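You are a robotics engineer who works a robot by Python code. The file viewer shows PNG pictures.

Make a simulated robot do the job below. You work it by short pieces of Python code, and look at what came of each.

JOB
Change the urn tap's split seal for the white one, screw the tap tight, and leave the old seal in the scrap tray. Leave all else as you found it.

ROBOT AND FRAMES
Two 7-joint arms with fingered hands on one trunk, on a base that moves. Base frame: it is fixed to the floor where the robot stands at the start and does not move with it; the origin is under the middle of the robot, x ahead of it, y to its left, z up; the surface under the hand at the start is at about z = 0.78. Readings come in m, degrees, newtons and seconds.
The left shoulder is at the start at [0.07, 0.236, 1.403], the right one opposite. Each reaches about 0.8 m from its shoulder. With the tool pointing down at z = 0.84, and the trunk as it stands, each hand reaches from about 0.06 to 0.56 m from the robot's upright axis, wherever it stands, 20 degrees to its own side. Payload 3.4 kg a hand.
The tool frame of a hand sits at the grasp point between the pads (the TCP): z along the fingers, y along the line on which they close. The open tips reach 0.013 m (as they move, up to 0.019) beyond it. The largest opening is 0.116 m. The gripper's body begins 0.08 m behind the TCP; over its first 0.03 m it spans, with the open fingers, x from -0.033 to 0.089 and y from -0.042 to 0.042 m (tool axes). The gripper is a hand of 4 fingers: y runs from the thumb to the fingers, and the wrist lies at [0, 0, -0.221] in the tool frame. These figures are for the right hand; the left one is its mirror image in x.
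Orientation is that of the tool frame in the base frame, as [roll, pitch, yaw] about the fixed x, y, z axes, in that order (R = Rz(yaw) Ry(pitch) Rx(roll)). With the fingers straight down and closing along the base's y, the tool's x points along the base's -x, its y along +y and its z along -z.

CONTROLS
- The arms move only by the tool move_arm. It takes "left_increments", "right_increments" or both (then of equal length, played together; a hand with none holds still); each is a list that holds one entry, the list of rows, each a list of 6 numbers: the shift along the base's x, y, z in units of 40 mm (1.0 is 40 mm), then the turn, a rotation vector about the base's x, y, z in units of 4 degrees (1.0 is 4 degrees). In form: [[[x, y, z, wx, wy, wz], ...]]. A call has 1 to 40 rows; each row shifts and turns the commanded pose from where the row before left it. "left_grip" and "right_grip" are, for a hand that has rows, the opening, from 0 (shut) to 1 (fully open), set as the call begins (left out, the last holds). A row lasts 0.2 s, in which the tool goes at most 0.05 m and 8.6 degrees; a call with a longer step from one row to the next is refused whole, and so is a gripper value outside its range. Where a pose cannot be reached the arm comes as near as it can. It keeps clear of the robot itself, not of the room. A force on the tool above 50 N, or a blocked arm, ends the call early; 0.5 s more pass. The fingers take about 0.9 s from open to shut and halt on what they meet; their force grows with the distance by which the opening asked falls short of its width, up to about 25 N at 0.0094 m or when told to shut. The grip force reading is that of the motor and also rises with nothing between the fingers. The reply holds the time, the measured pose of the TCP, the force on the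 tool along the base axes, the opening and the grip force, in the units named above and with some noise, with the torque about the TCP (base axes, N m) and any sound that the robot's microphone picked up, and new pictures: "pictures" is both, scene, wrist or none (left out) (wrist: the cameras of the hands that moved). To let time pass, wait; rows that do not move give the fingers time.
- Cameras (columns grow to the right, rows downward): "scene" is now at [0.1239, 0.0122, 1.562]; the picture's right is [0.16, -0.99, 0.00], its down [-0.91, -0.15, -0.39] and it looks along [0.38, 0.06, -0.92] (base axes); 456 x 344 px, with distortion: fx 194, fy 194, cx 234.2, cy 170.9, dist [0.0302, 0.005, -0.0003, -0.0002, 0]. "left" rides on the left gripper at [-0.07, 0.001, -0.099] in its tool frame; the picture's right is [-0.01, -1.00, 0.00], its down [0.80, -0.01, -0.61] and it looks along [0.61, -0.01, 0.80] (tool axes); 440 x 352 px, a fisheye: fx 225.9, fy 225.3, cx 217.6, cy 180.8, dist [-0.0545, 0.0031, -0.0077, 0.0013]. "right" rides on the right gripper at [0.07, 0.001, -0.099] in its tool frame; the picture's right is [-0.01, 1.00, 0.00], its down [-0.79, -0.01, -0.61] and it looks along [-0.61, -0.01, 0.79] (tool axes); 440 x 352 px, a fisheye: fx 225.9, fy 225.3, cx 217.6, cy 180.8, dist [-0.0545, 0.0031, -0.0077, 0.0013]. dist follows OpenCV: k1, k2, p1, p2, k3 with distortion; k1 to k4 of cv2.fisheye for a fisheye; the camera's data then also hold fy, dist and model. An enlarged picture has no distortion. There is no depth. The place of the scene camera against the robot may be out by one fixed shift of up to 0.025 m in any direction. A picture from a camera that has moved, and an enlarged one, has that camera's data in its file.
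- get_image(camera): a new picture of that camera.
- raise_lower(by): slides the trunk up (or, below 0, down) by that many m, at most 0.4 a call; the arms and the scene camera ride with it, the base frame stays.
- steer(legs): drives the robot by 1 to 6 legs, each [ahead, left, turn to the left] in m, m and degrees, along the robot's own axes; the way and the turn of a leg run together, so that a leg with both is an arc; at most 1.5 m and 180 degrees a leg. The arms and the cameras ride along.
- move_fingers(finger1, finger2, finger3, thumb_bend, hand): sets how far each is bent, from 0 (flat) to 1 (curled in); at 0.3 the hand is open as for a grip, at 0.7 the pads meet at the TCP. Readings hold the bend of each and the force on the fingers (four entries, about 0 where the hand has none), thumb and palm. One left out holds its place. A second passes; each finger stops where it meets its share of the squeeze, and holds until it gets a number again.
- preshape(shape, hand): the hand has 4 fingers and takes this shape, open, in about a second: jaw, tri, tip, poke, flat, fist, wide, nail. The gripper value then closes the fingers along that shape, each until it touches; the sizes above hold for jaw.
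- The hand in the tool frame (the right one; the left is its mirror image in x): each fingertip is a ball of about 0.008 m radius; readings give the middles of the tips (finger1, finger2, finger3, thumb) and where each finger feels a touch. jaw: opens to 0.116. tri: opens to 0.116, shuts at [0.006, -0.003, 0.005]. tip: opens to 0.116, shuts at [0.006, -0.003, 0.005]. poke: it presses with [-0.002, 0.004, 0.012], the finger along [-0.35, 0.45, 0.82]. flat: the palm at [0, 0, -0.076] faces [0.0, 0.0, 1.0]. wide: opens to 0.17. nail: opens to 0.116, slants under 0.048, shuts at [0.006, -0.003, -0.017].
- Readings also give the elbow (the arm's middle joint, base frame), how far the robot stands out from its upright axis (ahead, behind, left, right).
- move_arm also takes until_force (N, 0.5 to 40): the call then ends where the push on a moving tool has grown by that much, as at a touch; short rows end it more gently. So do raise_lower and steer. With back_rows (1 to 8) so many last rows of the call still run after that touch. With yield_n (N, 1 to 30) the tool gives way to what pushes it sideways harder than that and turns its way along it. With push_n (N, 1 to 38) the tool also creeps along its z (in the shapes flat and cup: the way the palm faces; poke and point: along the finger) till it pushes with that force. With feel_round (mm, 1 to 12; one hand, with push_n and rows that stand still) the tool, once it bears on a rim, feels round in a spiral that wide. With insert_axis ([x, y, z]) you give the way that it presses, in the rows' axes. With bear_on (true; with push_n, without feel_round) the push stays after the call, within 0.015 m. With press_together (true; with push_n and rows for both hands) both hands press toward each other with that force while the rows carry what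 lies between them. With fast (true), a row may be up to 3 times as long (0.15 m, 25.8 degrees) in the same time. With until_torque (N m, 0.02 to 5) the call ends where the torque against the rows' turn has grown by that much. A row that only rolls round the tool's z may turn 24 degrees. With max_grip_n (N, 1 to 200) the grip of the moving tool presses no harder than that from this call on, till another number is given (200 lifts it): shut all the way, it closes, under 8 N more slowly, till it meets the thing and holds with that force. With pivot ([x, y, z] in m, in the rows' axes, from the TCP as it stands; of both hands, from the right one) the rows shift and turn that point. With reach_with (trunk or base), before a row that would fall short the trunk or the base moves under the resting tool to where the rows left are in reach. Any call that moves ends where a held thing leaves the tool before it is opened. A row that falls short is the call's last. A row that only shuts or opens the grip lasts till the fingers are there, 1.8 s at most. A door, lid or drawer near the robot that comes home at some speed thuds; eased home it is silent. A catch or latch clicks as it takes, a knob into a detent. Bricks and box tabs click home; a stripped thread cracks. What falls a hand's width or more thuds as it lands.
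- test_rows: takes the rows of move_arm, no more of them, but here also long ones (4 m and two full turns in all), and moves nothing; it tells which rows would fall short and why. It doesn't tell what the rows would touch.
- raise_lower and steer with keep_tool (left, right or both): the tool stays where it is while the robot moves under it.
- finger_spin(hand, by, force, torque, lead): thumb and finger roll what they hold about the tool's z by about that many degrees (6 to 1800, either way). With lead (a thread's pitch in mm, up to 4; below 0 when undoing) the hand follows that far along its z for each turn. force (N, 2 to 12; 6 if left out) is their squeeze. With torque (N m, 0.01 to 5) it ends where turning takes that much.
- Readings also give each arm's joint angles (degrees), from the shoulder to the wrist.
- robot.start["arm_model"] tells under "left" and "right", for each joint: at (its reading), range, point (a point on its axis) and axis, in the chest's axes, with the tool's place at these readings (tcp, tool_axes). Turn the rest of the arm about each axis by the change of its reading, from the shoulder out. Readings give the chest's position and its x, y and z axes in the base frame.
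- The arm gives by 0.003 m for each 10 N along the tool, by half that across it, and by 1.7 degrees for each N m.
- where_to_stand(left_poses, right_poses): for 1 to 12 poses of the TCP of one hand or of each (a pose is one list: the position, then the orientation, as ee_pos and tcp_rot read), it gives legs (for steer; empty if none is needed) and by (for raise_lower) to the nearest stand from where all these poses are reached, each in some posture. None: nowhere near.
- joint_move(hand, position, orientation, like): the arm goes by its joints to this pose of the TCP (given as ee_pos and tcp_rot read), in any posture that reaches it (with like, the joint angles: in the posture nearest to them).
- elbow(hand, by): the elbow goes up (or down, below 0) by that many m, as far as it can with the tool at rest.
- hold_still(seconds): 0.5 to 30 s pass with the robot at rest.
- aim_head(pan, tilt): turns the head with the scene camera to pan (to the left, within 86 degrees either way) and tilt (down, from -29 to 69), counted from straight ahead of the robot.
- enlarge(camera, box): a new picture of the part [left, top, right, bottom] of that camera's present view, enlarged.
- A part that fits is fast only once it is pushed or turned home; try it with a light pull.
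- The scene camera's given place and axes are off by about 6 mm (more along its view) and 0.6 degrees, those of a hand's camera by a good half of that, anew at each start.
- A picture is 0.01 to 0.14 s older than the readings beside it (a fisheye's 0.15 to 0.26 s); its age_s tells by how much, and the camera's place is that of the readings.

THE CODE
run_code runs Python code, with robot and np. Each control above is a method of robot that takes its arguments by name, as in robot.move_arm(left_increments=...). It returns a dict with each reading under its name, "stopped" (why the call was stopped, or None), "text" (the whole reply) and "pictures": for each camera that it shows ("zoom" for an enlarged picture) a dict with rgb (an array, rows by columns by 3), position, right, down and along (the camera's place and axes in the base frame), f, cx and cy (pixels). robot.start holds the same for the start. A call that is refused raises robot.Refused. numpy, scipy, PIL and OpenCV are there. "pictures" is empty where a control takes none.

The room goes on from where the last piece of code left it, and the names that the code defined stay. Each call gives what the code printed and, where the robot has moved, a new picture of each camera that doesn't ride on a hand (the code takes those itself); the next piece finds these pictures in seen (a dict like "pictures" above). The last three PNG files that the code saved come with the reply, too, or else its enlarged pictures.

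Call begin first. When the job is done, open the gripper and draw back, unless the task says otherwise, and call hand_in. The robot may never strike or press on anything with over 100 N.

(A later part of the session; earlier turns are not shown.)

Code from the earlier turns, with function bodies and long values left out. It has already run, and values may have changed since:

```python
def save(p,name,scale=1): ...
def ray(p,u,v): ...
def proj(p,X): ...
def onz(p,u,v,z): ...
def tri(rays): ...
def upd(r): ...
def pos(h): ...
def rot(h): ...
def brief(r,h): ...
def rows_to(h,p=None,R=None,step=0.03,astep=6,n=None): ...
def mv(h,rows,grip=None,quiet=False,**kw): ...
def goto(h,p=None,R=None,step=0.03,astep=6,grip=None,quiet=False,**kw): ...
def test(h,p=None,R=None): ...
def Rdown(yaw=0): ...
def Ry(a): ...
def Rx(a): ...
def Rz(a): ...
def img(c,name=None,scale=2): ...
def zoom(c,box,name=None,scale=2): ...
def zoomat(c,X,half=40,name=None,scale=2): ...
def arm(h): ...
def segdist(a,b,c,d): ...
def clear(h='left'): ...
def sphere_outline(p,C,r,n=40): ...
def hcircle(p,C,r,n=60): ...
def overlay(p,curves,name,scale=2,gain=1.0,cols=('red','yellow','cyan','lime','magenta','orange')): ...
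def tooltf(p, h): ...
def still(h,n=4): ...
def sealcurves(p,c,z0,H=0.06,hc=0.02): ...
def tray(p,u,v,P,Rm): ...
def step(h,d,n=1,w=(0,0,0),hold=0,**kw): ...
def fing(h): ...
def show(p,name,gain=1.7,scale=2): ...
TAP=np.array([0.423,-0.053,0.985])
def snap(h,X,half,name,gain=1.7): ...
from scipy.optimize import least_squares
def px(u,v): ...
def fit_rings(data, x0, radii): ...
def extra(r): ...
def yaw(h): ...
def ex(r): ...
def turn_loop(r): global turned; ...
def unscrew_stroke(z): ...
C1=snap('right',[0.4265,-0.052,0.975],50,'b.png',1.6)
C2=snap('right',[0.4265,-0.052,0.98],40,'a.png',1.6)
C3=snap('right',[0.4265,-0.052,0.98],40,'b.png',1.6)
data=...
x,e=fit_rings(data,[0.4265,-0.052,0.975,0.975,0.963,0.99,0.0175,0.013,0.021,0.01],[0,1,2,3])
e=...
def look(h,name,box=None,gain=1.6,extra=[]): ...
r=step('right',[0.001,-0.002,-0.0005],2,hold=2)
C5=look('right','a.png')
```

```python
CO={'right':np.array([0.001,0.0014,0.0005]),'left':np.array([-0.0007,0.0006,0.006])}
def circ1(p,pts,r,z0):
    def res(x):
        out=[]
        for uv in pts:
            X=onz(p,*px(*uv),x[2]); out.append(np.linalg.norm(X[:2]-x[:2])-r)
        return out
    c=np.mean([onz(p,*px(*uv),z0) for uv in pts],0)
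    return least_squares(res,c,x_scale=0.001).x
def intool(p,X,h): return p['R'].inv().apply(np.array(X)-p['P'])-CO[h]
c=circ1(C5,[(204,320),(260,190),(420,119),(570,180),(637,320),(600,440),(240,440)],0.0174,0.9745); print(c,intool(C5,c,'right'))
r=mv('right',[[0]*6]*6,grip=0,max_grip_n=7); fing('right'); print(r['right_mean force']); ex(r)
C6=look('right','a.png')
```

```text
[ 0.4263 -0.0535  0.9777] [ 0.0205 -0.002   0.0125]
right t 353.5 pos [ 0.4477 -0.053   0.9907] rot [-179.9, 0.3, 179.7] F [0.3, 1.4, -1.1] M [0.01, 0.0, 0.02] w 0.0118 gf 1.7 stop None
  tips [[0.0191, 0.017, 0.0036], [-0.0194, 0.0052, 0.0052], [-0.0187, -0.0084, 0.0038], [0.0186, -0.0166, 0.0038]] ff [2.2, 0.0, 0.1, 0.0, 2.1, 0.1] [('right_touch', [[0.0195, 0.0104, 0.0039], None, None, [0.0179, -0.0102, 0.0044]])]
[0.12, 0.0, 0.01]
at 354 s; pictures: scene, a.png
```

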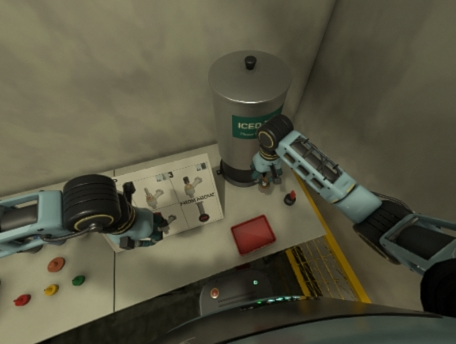

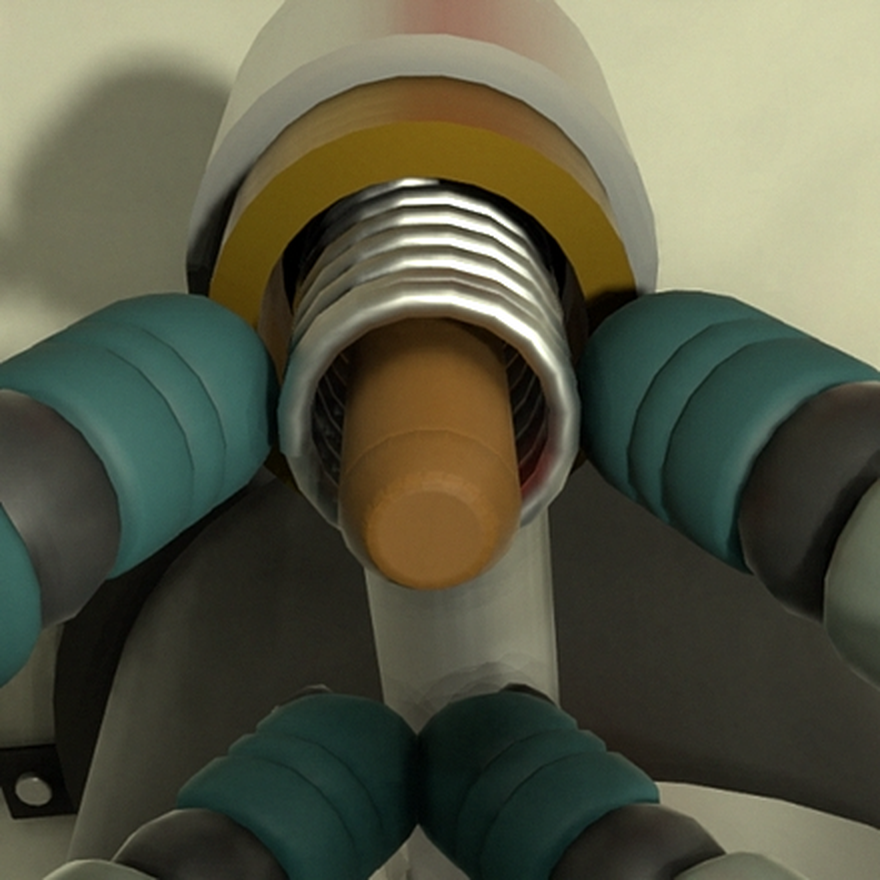

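```python
r=mv('right',[[0]*6]*8); fing('right'); print(r['right_mean force']); ex(r)
if min(r['right_finger forces'][0],r['right_finger forces'][4])>2:
    r=step('right',[0,0,0.012],4,hold=2,until_force=3); fing('right'); ex(r); print(r.get('right_mean force'))
    C7=look('right','a.png',box=[160,70,280,190])
    if not r['stopped']:
        r=step('right',[0,0,0.014],4,hold=2,until_force=3); fing('right'); ex(r); print(r.get('right_mean force'))
        C8=look('right','b.png',box=[160,70,280,190])
        Z=zoomat('scene',TAP,25); show(Z,'c.png',1.6)
```

```text
right t 355.3 pos [ 0.4477 -0.053   0.9907] rot [-179.9, 0.3, 179.7] F [-0.1, -0.2, -0.7] M [0.02, -0.01, -0.01] w 0.0106 gf 7.0 stop None
  tips [[0.0183, 0.0167, 0.0039], [-0.019, 0.0047, 0.005], [-0.0188, -0.0067, 0.0055], [0.0186, -0.0165, 0.0047]] ff [5.9, 0.1, 0.0, 0.0, 6.1, 0.0] [('right_touch', [[0.0191, 0.0102, 0.0042], None, None, [0.0179, -0.0102, 0.0041]])]
[0.02, 0.17, 0.08]
right t 356.7 pos [ 0.4485 -0.0522  1.0038] rot [-179.9, 0.3, 179.7] F [0.2, -0.2, -0.2] M [0.01, -0.01, -0.01] w 0.0106 gf 6.5 stop None
  tips [[0.0183, 0.0167, 0.0039], [-0.019, 0.0047, 0.005], [-0.0188, -0.0067, 0.0055], [0.0186, -0.0165, 0.0047]] ff [5.9, 0.0, 0.0, 0.0, 6.1, 0.1] [('right_touch', [[0.0186, 0.0096, 0.004], None, None, [0.018, -0.0098, 0.0043]])]
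[0.17, 0.12, 0.05]
right t 358.1 pos [ 0.4473 -0.0528  1.0167] rot [-179.9, 0.3, 179.7] F [-0.1, 0.2, -0.1] M [0.0, 0.03, 0.0] w 0.0106 gf 7.5 stop None
  tips [[0.0183, 0.0167, 0.0039], [-0.019, 0.0047, 0.005], [-0.0188, -0.0067, 0.0055], [0.0186, -0.0165, 0.0047]] ff [5.9, 0.0, 0.0, 0.1, 6.0, 0.0] [('right_touch', [[0.0187, 0.0094, 0.0035], None, None, [0.0179, -0.0106, 0.0036]])]
[-0.38, 0.18, -0.11]
at 358 s; pictures: scene, a.png, b.png, c.png
```

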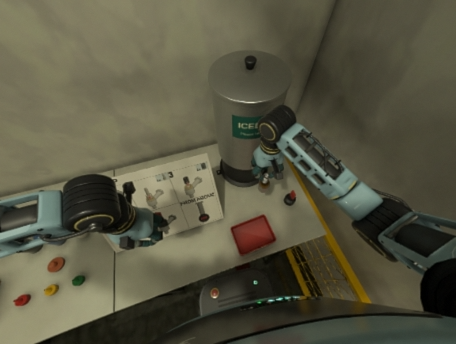

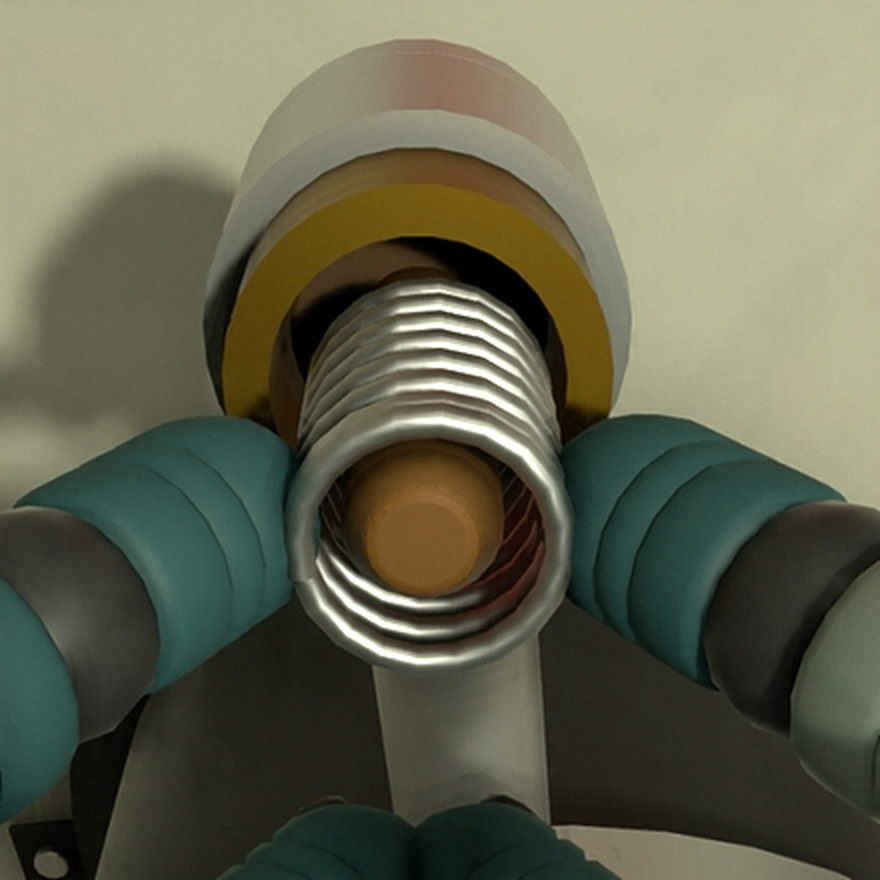

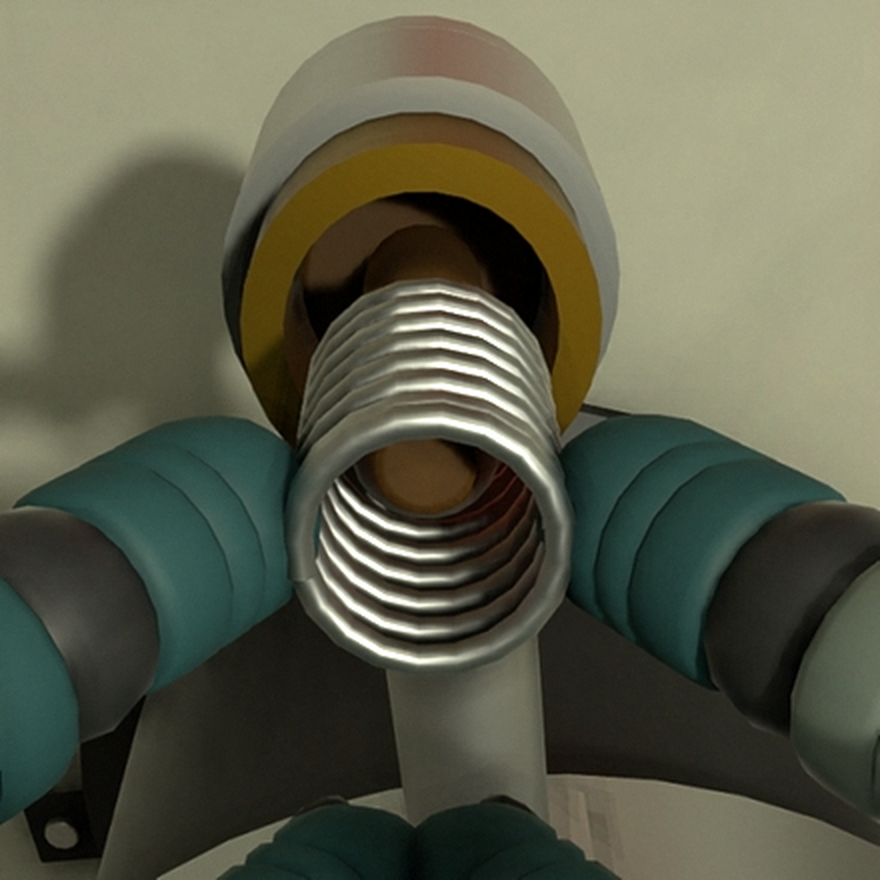

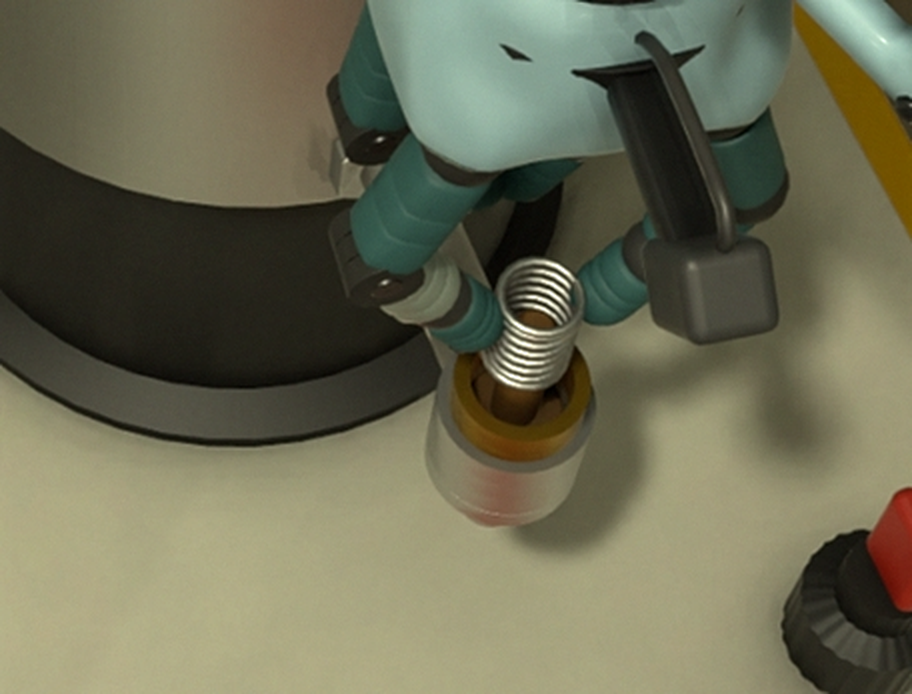

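```python
r=step('right',[0,0,0.012],3,hold=2,until_force=3); C8b=look('right','c.png',box=[160,70,280,190])
r=step('right',[0,0,0.018],4,hold=2,until_force=3); ex(r)
C9=look('right','a.png',box=[160,70,280,190])
r=goto('right',[0.37,-0.14,1.03],Rdown(),step=0.012); arm('right'); ex(r)
r=goto('right',[0.32,-0.165,0.93],Rdown(),step=0.012); arm('right'); ex(r)
r=goto('right',[0.32,-0.165,0.825],Rdown(),step=0.012); arm('right'); ex(r); fing('right')
C10=look('right','b.png',box=[160,70,280,190])
```

```text
right t 359.3 pos [ 0.4491 -0.0528  1.0277] rot [-179.9, 0.3, 179.7] F [0.0, -0.5, -0.8] M [0.02, 0.01, -0.01] w 0.0106 gf 7.0 stop None
right t 360.9 pos [ 0.4477 -0.0522  1.0471] rot [-179.9, 0.3, 179.7] F [0.5, -0.4, -0.3] M [-0.01, -0.02, -0.02] w 0.0106 gf 7.3 stop None
right t 363.4 pos [ 0.3709 -0.139   1.0292] rot [179.8, -0.1, -179.9] F [0.3, 0.8, 0.2] M [-0.02, -0.02, 0.0] w 0.0106 gf 6.5 stop None
  joints [-0.8, 35.0, -14.9, 119.7, 35.0, -105.3, -61.5] elbow [0.1003, -0.2714, 1.1946] out [0.414, 0.263, 0.527, 0.46] chest [0.0095, 0.1182, 1.4215]
right t 366.0 pos [ 0.3184 -0.1662  0.9324] rot [179.9, -0.2, -179.9] F [-0.1, -0.3, 0.6] M [-0.01, -0.05, -0.01] w 0.0106 gf 7.2 stop None
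  joints [-16.4, 38.2, -14.7, 113.7, 30.4, -85.1, -64.9] elbow [0.0393, -0.2802, 1.2016] out [0.396, 0.263, 0.527, 0.475] chest [0.0093, 0.1183, 1.4215]
right t 368.3 pos [ 0.3208 -0.1644  0.8242] rot [-179.5, 0.1, 179.6] F [-0.8, 0.6, -0.4] M [0.03, 0.0, 0.0] w 0.0106 gf 6.8 stop None
  joints [-10.4, 29.8, -22.0, 89.5, 23.9, -69.0, -69.7] elbow [0.0595, -0.2449, 1.1777] out [0.396, 0.263, 0.528, 0.435] chest [0.0096, 0.1185, 1.4214]
  tips [[0.0183, 0.0167, 0.0039], [-0.019, 0.0047, 0.005], [-0.0188, -0.0067, 0.0055], [0.0186, -0.0165, 0.0047]] ff [6.1, 0.0, 0.1, 0.1, 6.0, 0.0] [('right_touch', [[0.0196, 0.0106, 0.0041], None, None, [0.0178, -0.01, 0.0043]])]
at 368 s; pictures: scene, c.png, a.png, b.png
```

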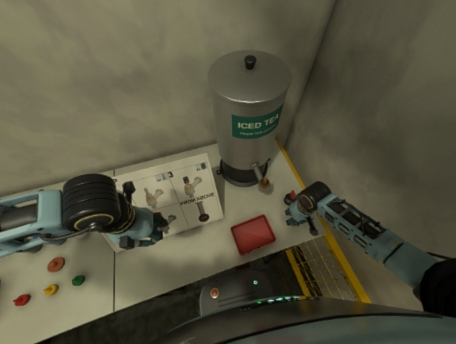

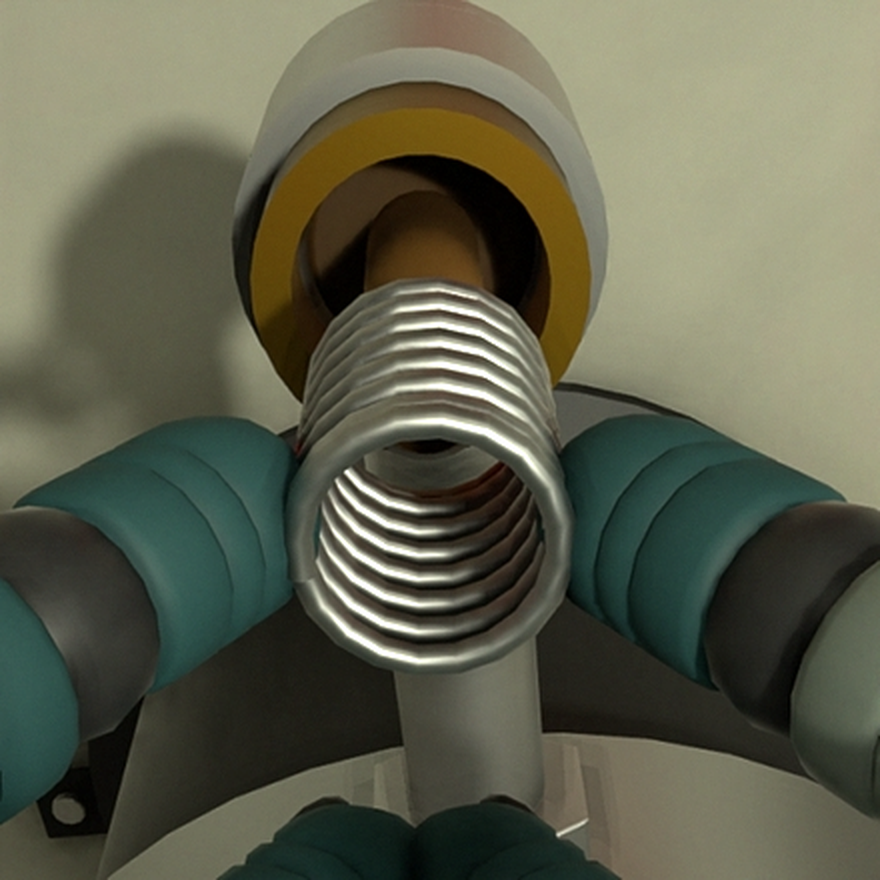

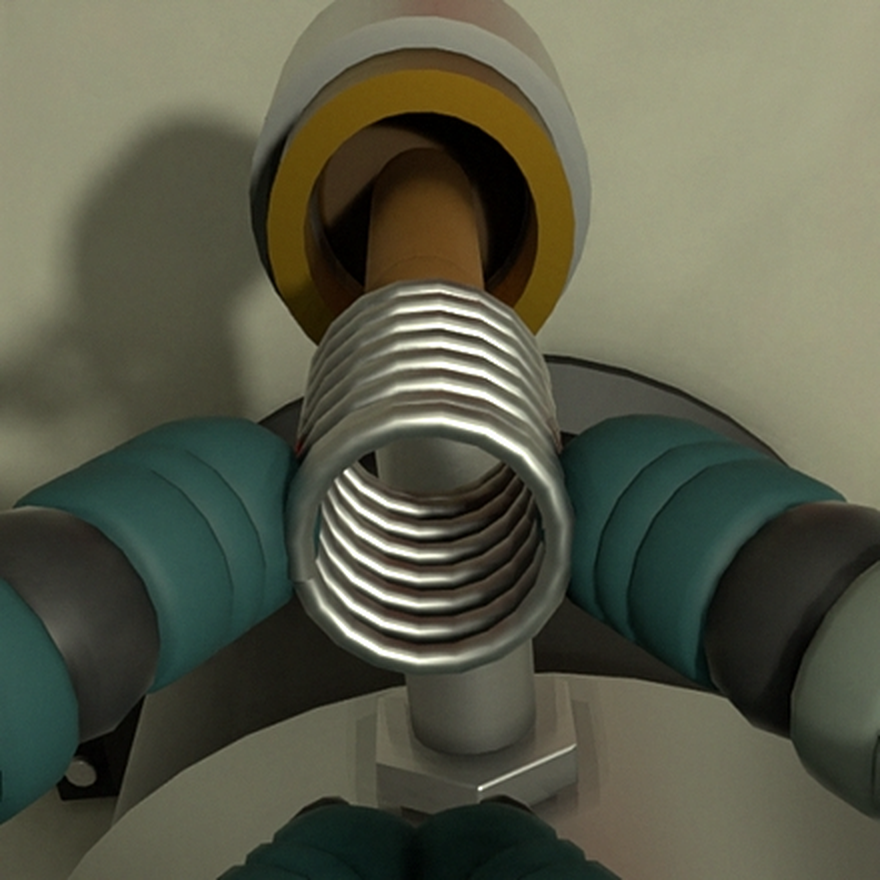

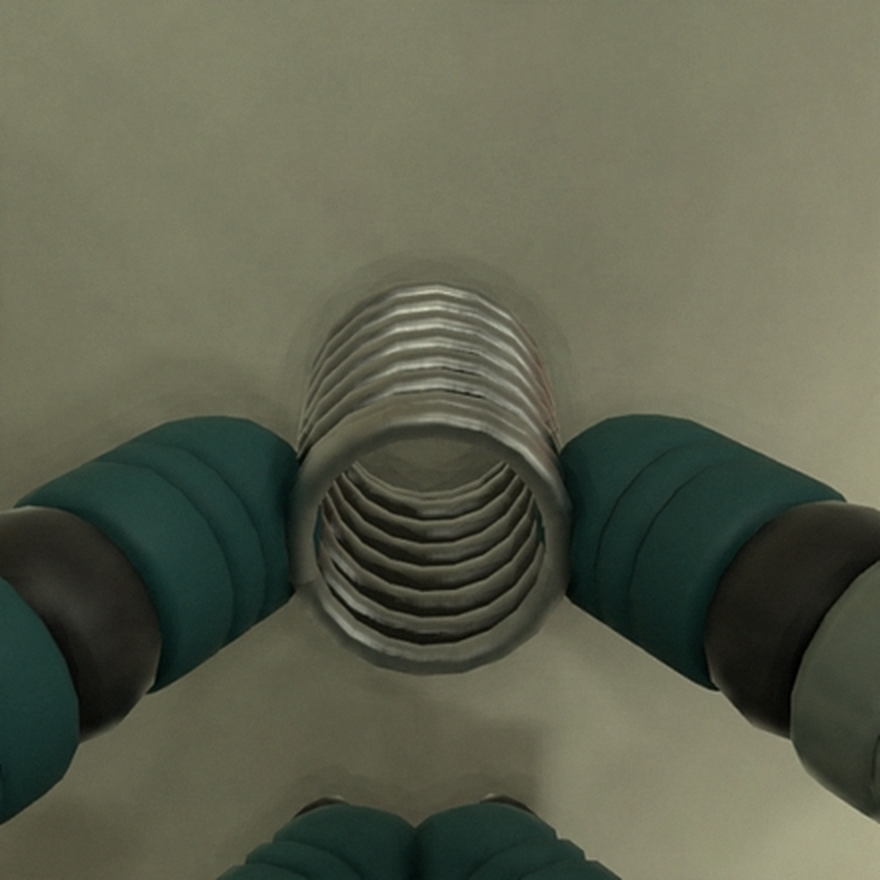

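```python
def touch_down(h,maxd,stepd=0.001,thr=0.7,verbose=True):
    r=mv(h,[[0]*6]*4,quiet=True); f0=np.array(r[h+'_mean force'])
    d=0
    while d<maxd-1e-9:
        r=step(h,[0,0,-stepd],1,hold=4,quiet=True); d+=stepd; ex(r)
        f=np.array(r[h+'_mean force'])-f0
        if verbose: print('  ',round(d,4),pos(h),f.round(2))
        if f[2]>thr or np.linalg.norm(f[:2])>2.5 or r['stopped']: return True,f
    return False,f
r=step('right',[0,0,-0.008],4,until_force=2)
ok,f=touch_down('right',0.014)
C11=look('right','b.png',box=[160,70,280,190]); fing('right')
```

```text
right t 369.4 pos [ 0.3193 -0.1654  0.8156] rot [-179.6, 0.1, 179.7] F [1.0, 0.6, -0.5] M [-0.01, 0.02, 0.02] w 0.0106 gf 7.3 stop None
   0.001 [ 0.3188 -0.1657  0.8146] [-0.23  0.33  0.1 ]
   0.002 [ 0.3186 -0.1655  0.8142] [-0.19  0.    0.21]
   0.003 [ 0.3199 -0.1664  0.8126] [-0.01  0.16 -0.12]
   0.004 [ 0.3196 -0.1666  0.811 ] [ 0.05 -0.15  0.03]
   0.005 [ 0.3203 -0.1662  0.8107] [ 0.11  0.32 -0.04]
   0.006 [ 0.3197 -0.167   0.8095] [-0.23  0.36 -0.13]
   0.007 [ 0.3213 -0.1661  0.8094] [ 0.02 -0.14  0.42]
   0.008 [ 0.3216 -0.1664  0.8091] [-0.4   0.38  0.82]
  tips [[0.0188, 0.0172, 0.0047], [-0.019, 0.0047, 0.005], [-0.0188, -0.0067, 0.0055], [0.0194, -0.0155, 0.0039]] ff [6.5, 0.0, 0.1, 0.0, 6.7, 0.1] [('right_touch', [[0.0189, 0.011, 0.004], None, None, [0.0181, -0.0099, 0.0049]])]
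at 379 s; pictures: scene, b.png
```

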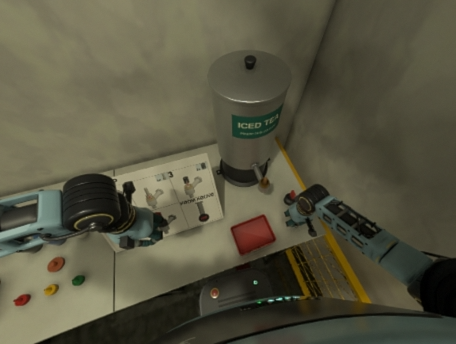

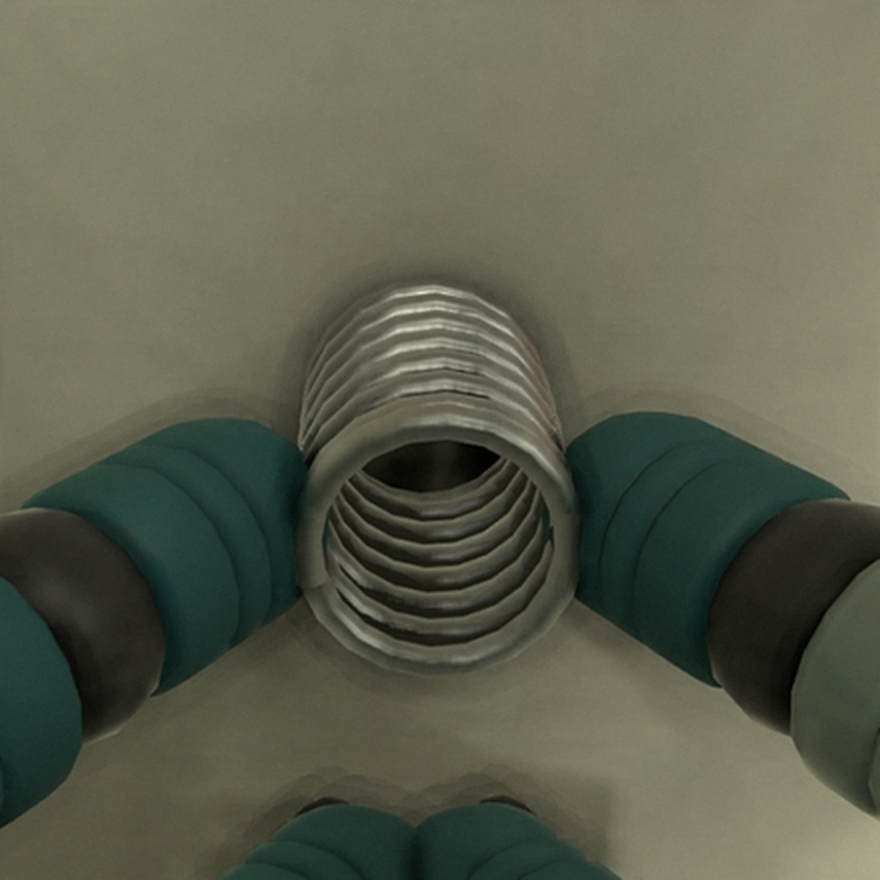

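```python
SPR=pos('right').copy()
r=mv('right',[[0]*6]*6,grip=0.36); ex(r)
SprRef=look('right','a.png',box=[160,70,280,190])
r=step('right',[0,0,0.03],5); 
r=goto('right',[0.33,-0.16,0.95],Rdown(),step=0.015); ex(r)
r=goto('right',[0.40,-0.11,1.04],Rdown(),step=0.015,grip=0.28); ex(r); arm('right')
r=goto('right',[0.447,-0.053,1.035],Rdown(),step=0.012); ex(r)
r=goto('right',[0.447,-0.053,1.012],Rdown(),step=0.005,until_force=3); ex(r)
r=goto('right',[0.447,-0.053,0.999],Rdown(),step=0.004,until_force=3); ex(r)
D1=look('right','b.png')
```

```text
right t 381.3 pos [ 0.3197 -0.1661  0.8072] rot [-179.6, 0.1, 179.6] F [-0.4, -0.7, 0.1] M [-0.02, 0.01, -0.01] w 0.0416 gf 0.0 stop None
right t 382.8 pos [ 0.3194 -0.1666  0.8367] rot [-179.6, 0.1, 179.6] F [-0.7, 0.6, -0.2] M [-0.01, -0.03, 0.0] w 0.0416 gf 0.0 stop None
right t 385.0 pos [ 0.3305 -0.1608  0.9518] rot [180.0, 0.3, -179.9] F [-0.3, -0.4, -0.2] M [0.0, 0.02, -0.02] w 0.0416 gf 0.0 stop None
right t 387.4 pos [ 0.4016 -0.1076  1.0406] rot [180.0, -0.3, -179.9] F [-0.5, -0.1, -0.6] M [0.03, 0.0, -0.03] w 0.033 gf 0.0 stop None
  joints [8.8, 30.2, -21.2, 114.4, 33.2, -108.7, -59.1] elbow [0.1368, -0.2488, 1.1855] out [0.445, 0.263, 0.528, 0.437] chest [0.0102, 0.1191, 1.4219]
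right t 389.2 pos [ 0.4476 -0.054   1.0345] rot [179.8, 0.1, -179.8] F [0.6, -0.7, -0.9] M [0.01, 0.04, 0.01] w 0.033 gf 0.0 stop None
right t 390.7 pos [ 0.445  -0.0547  1.0105] rot [-179.8, -0.3, 179.5] F [0.4, 0.5, 0.3] M [0.01, 0.02, 0.01] w 0.033 gf 0.2 stop None
right t 391.9 pos [ 0.4476 -0.0518  0.999 ] rot [179.9, 0.4, 179.9] F [0.7, -0.4, -0.1] M [0.01, 0.01, 0.0] w 0.033 gf 0.0 stop None
at 392 s; pictures: scene, a.png, b.png
```

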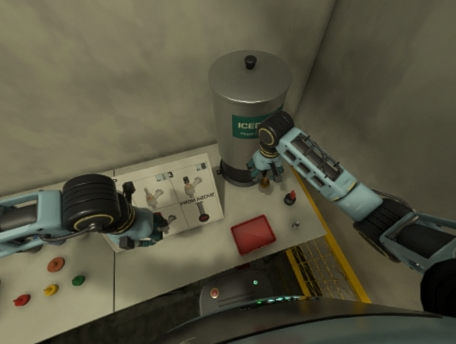

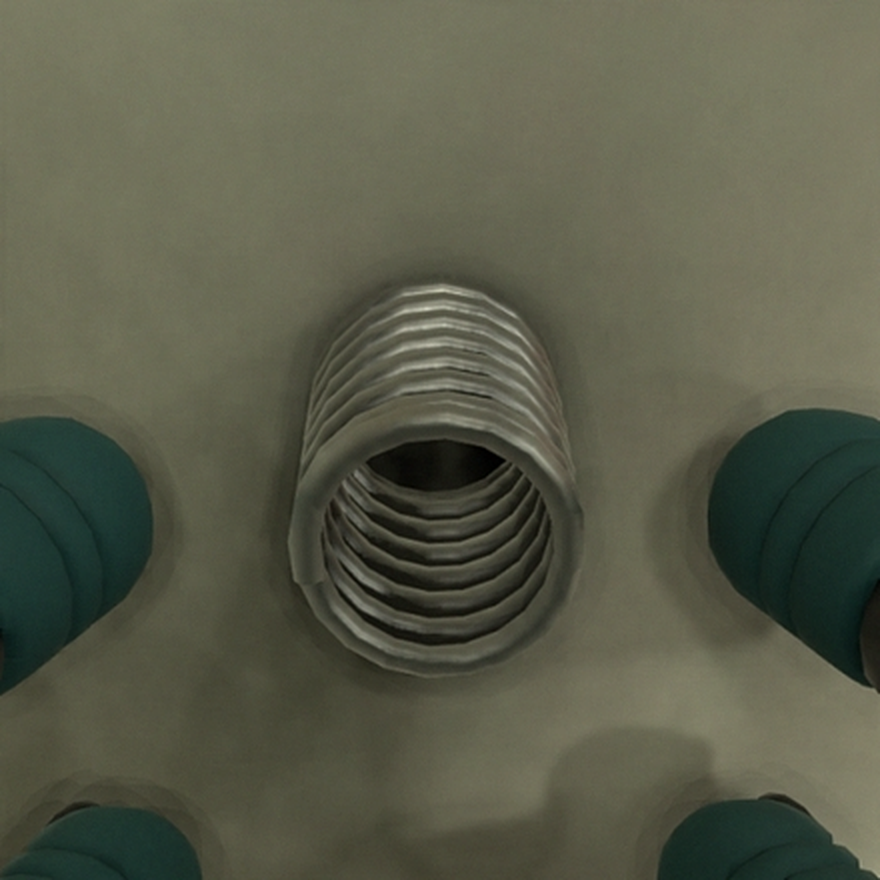

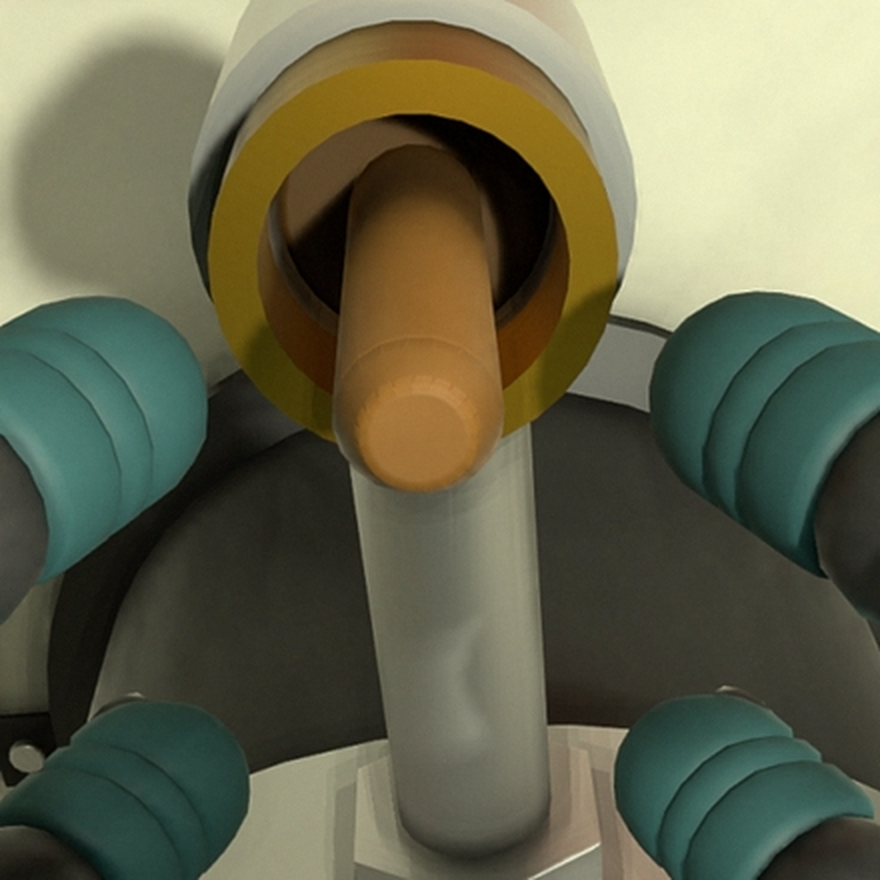

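```python
r=step('right',[-0.0012,-0.0008,-0.002],2,hold=2)
D2=look('right','a.png')
r=mv('right',[[0]*6]*12,grip=0,max_grip_n=7); fing('right'); print(r['right_mean force']); ex(r)
D3=look('right','b.png')
```

```text
right t 392.7 pos [ 0.4481 -0.0521  0.9977] rot [179.9, 0.4, 179.9] F [0.4, -0.7, -0.1] M [-0.01, 0.0, 0.02] w 0.033 gf 0.1 stop None
right t 396.3 pos [ 0.4482 -0.0523  0.9976] rot [179.9, 0.4, 179.9] F [0.7, -1.5, 0.7] M [-0.01, -0.03, 0.02] w 0.004 gf 6.8 stop None
  tips [[0.0191, 0.0149, 0.004], [-0.0196, 0.0063, 0.0045], [-0.0185, -0.0055, 0.0039], [0.0189, -0.0083, 0.0036]] ff [6.4, 0.0, 0.1, 0.0, 6.6, 0.0] [('right_touch', [[0.0194, 0.008, 0.0041], None, None, [0.0202, -0.0036, 0.0046]])]
[0.13, -0.19, 0.05]
at 396 s; pictures: scene, a.png, b.png
```

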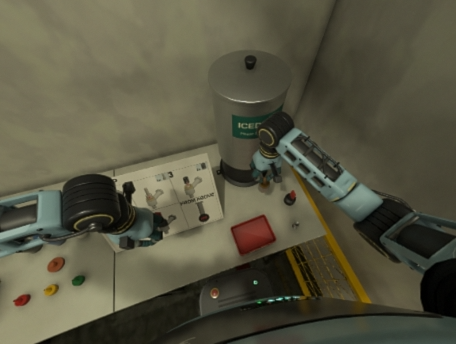

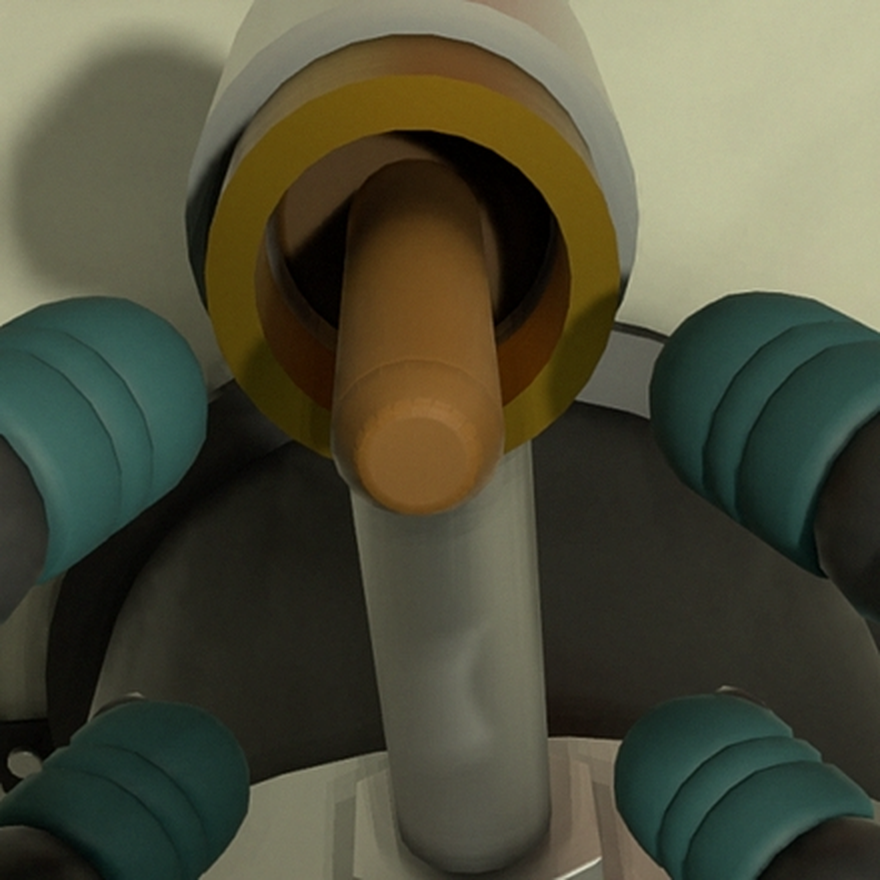

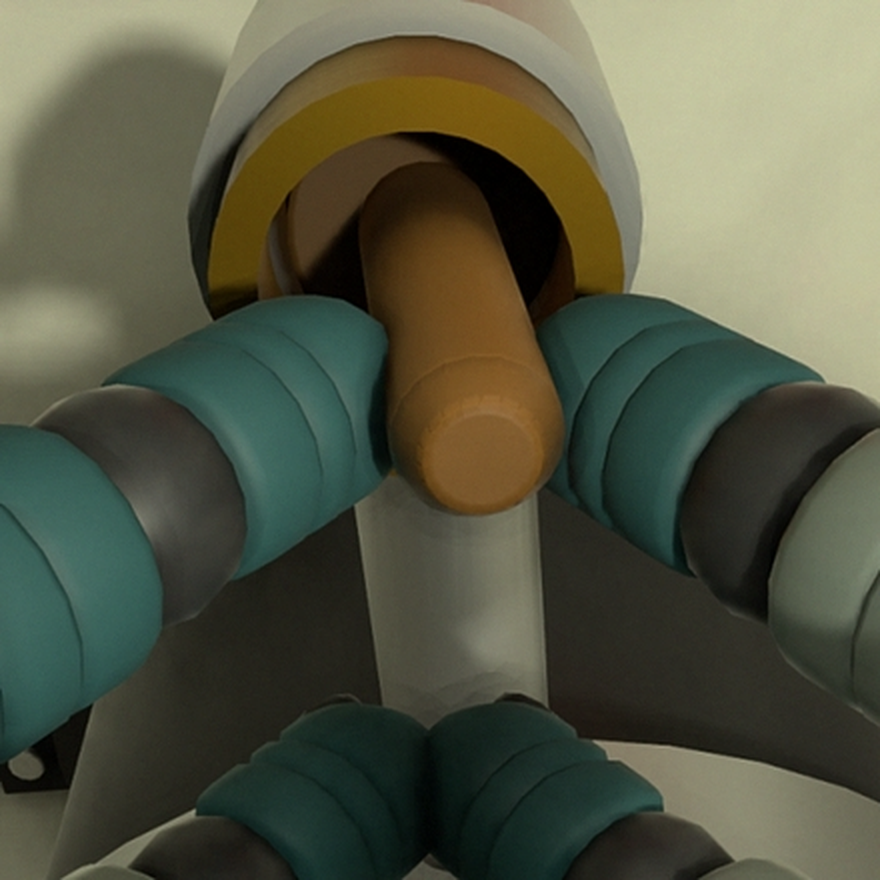

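```python
r=step('right',[0,-0.002,0.0005],2,hold=3); print(r['right_mean force']); fing('right')
r=step('right',[0,-0.0005,0.012],5,hold=3,until_force=3); print(r.get('right_mean force')); fing('right'); ex(r)
D4=look('right','a.png',box=[160,70,280,190])
if not r['stopped']:
    r=step('right',[0,0,0.035],10,hold=3,until_force=3); print(r.get('right_mean force')); fing('right'); ex(r)
    D5=look('right','b.png',box=[160,70,280,190])
    Z=zoomat('scene',TAP,25); show(Z,'c.png',1.6)
```

```text
right t 397.4 pos [ 0.4474 -0.0536  0.9995] rot [179.9, 0.4, 179.9] F [-0.5, -0.6, 0.6] M [0.01, 0.01, -0.02] w 0.004 gf 7.4 stop None
[-0.04, 0.14, -0.05]
  tips [[0.0191, 0.0149, 0.004], [-0.0196, 0.0063, 0.0045], [-0.0185, -0.0055, 0.0039], [0.0189, -0.0083, 0.0036]] ff [6.6, 0.0, 0.0, 0.0, 6.3, 0.1] [('right_touch', [[0.0192, 0.0073, 0.0042], None, None, [0.02, -0.0031, 0.0046]])]
right t 399.2 pos [ 0.4476 -0.0554  1.0106] rot [179.9, 0.4, 179.9] F [0.2, 0.5, -0.3] M [0.01, -0.02, -0.02] w 0.004 gf 6.6 stop None
[-0.19, 0.06, -0.29]
  tips [[0.0191, 0.0149, 0.004], [-0.0196, 0.0063, 0.0045], [-0.0185, -0.0055, 0.0039], [0.0189, -0.0083, 0.0036]] ff [6.6, 0.0, 0.0, 0.0, 6.2, 0.0] [('right_touch', [[0.0194, 0.0079, 0.0048], None, None, [0.0198, -0.0038, 0.005]])]
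right t 402.0 pos [ 0.4475 -0.0552  1.0461] rot [179.9, 0.4, 179.9] F [-0.7, -0.2, 0.1] M [0.02, -0.03, -0.01] w 0.004 gf 6.7 stop None
[-0.38, 0.03, 0.1]
  tips [[0.0191, 0.0149, 0.004], [-0.0196, 0.0063, 0.0045], [-0.0185, -0.0055, 0.0039], [0.0189, -0.0083, 0.0036]] ff [6.5, 0.1, 0.0, 0.1, 6.3, 0.0] [('right_touch', [[0.0193, 0.0077, 0.0043], None, None, [0.0206, -0.0039, 0.0051]])]
at 402 s; pictures: scene, a.png, b.png, c.png
```

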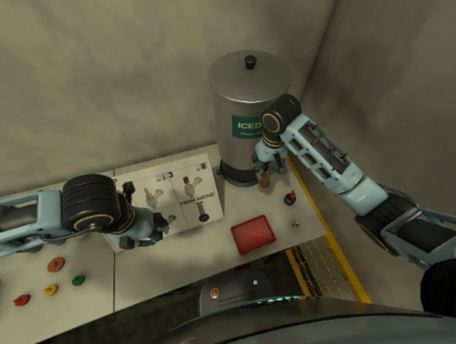

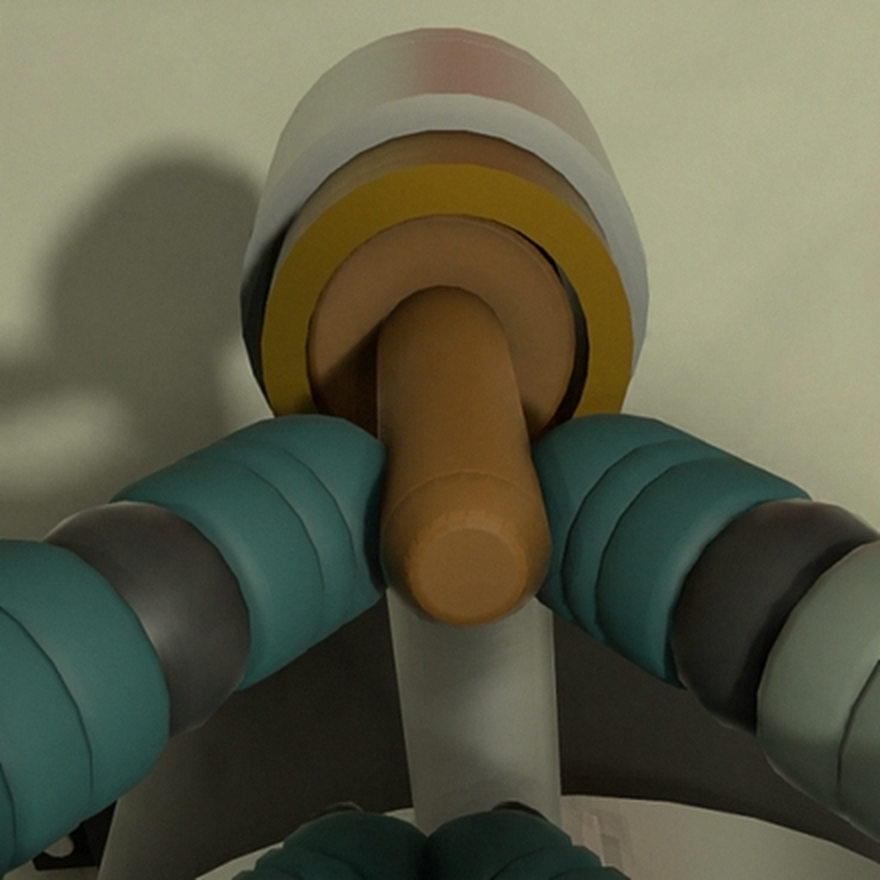

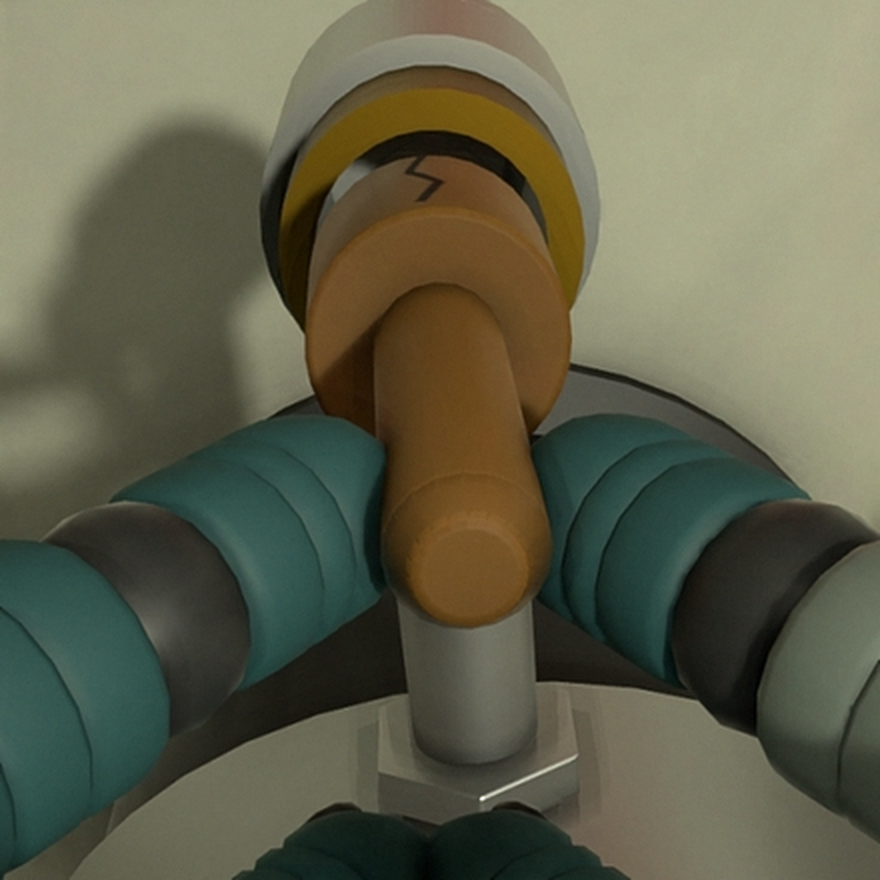

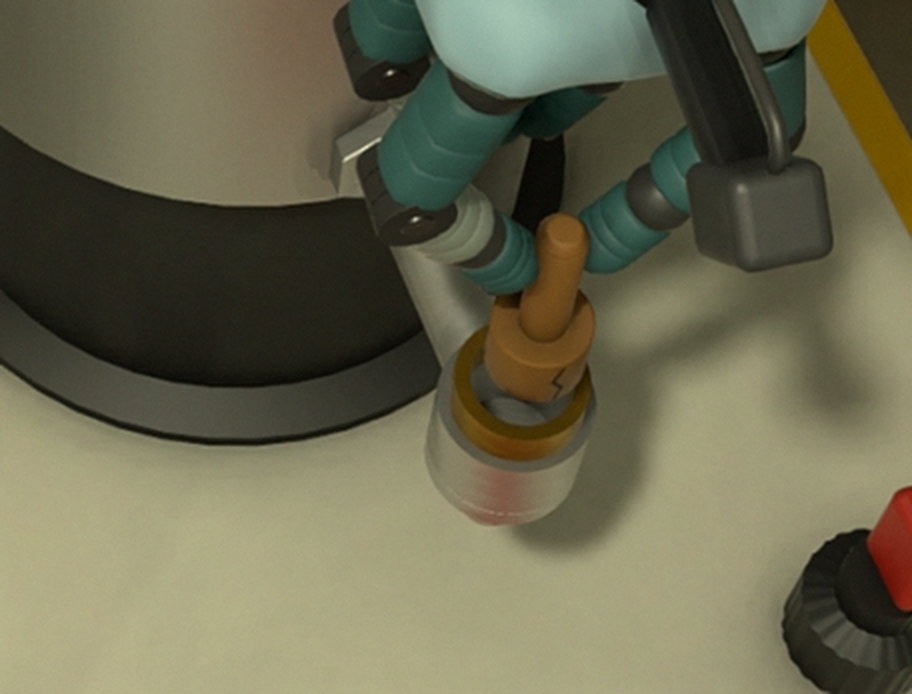

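```python
r=step('right',[0,0,0.012],3)
r=goto('right',[0.34,-0.02,1.04],Rdown(),step=0.012); ex(r); arm('right')
r=goto('right',[0.318,0.005,0.92],Rdown(),step=0.012); ex(r); arm('right')
show(img('right'),'a.png',1.4)
r=goto('right',[0.318,0.005,0.85],Rdown(),step=0.008,until_force=2.5); ex(r); fing('right')
ok,f=touch_down('right',0.024,stepd=0.0015)
look('right','b.png',box=[130,50,310,230]);
```

```text
right t 403.2 pos [ 0.4471 -0.0539  1.0567] rot [179.9, 0.4, 179.9] F [0.6, 0.7, 0.2] M [0.05, 0.0, -0.01] w 0.004 gf 7.2 stop None
right t 405.6 pos [ 0.3389 -0.0223  1.0407] rot [179.8, -0.1, -179.9] F [0.4, -0.2, 0.0] M [-0.03, -0.03, -0.03] w 0.004 gf 7.3 stop None
  joints [12.9, 33.1, -42.4, 124.3, 34.9, -107.3, -36.2] elbow [0.1502, -0.2487, 1.1926] out [0.396, 0.263, 0.528, 0.443] chest [0.0098, 0.1194, 1.422]
right t 408.4 pos [0.32   0.0045 0.9185] rot [180.0, 0.1, -179.8] F [-0.2, 0.5, -0.2] M [0.04, 0.02, 0.02] w 0.004 gf 7.2 stop None
  joints [7.7, 28.9, -52.3, 107.0, 23.3, -88.1, -36.9] elbow [0.1247, -0.23, 1.1753] out [0.396, 0.263, 0.528, 0.42] chest [0.0099, 0.1195, 1.422]
right t 411.6 pos [0.3179 0.0075 0.8509] rot [180.0, 0.1, -179.8] F [-0.4, -0.2, 0.4] M [0.03, 0.02, -0.03] w 0.004 gf 6.9 stop None
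  tips [[0.0191, 0.0149, 0.004], [-0.0196, 0.0063, 0.0045], [-0.0185, -0.0055, 0.0039], [0.0189, -0.0083, 0.0036]] ff [6.5, 0.1, 0.0, 0.0, 6.3, 0.1] [('right_touch', [[0.0189, 0.0074, 0.004], None, None, [0.0196, -0.0029, 0.0047]])]
   0.0015 [0.3174 0.0066 0.8507] [-0.07 -0.05  0.47]
   0.003 [0.3154 0.0058 0.8475] [ 0.17  0.39 -0.22]
   0.0045 [0.3178 0.0065 0.8465] [0.05 0.02 0.43]
   0.006 [0.3167 0.0076 0.8448] [-0.29 -0.24  0.16]
   0.0075 [0.3161 0.0093 0.8434] [-0.02  0.23  0.14]
   0.009 [0.3171 0.0073 0.8414] [-0.22  0.2   0.44]
   0.0105 [0.3169 0.0069 0.8409] [ 0.52 -0.6   2.49]
at 421 s; pictures: scene, a.png, b.png
```

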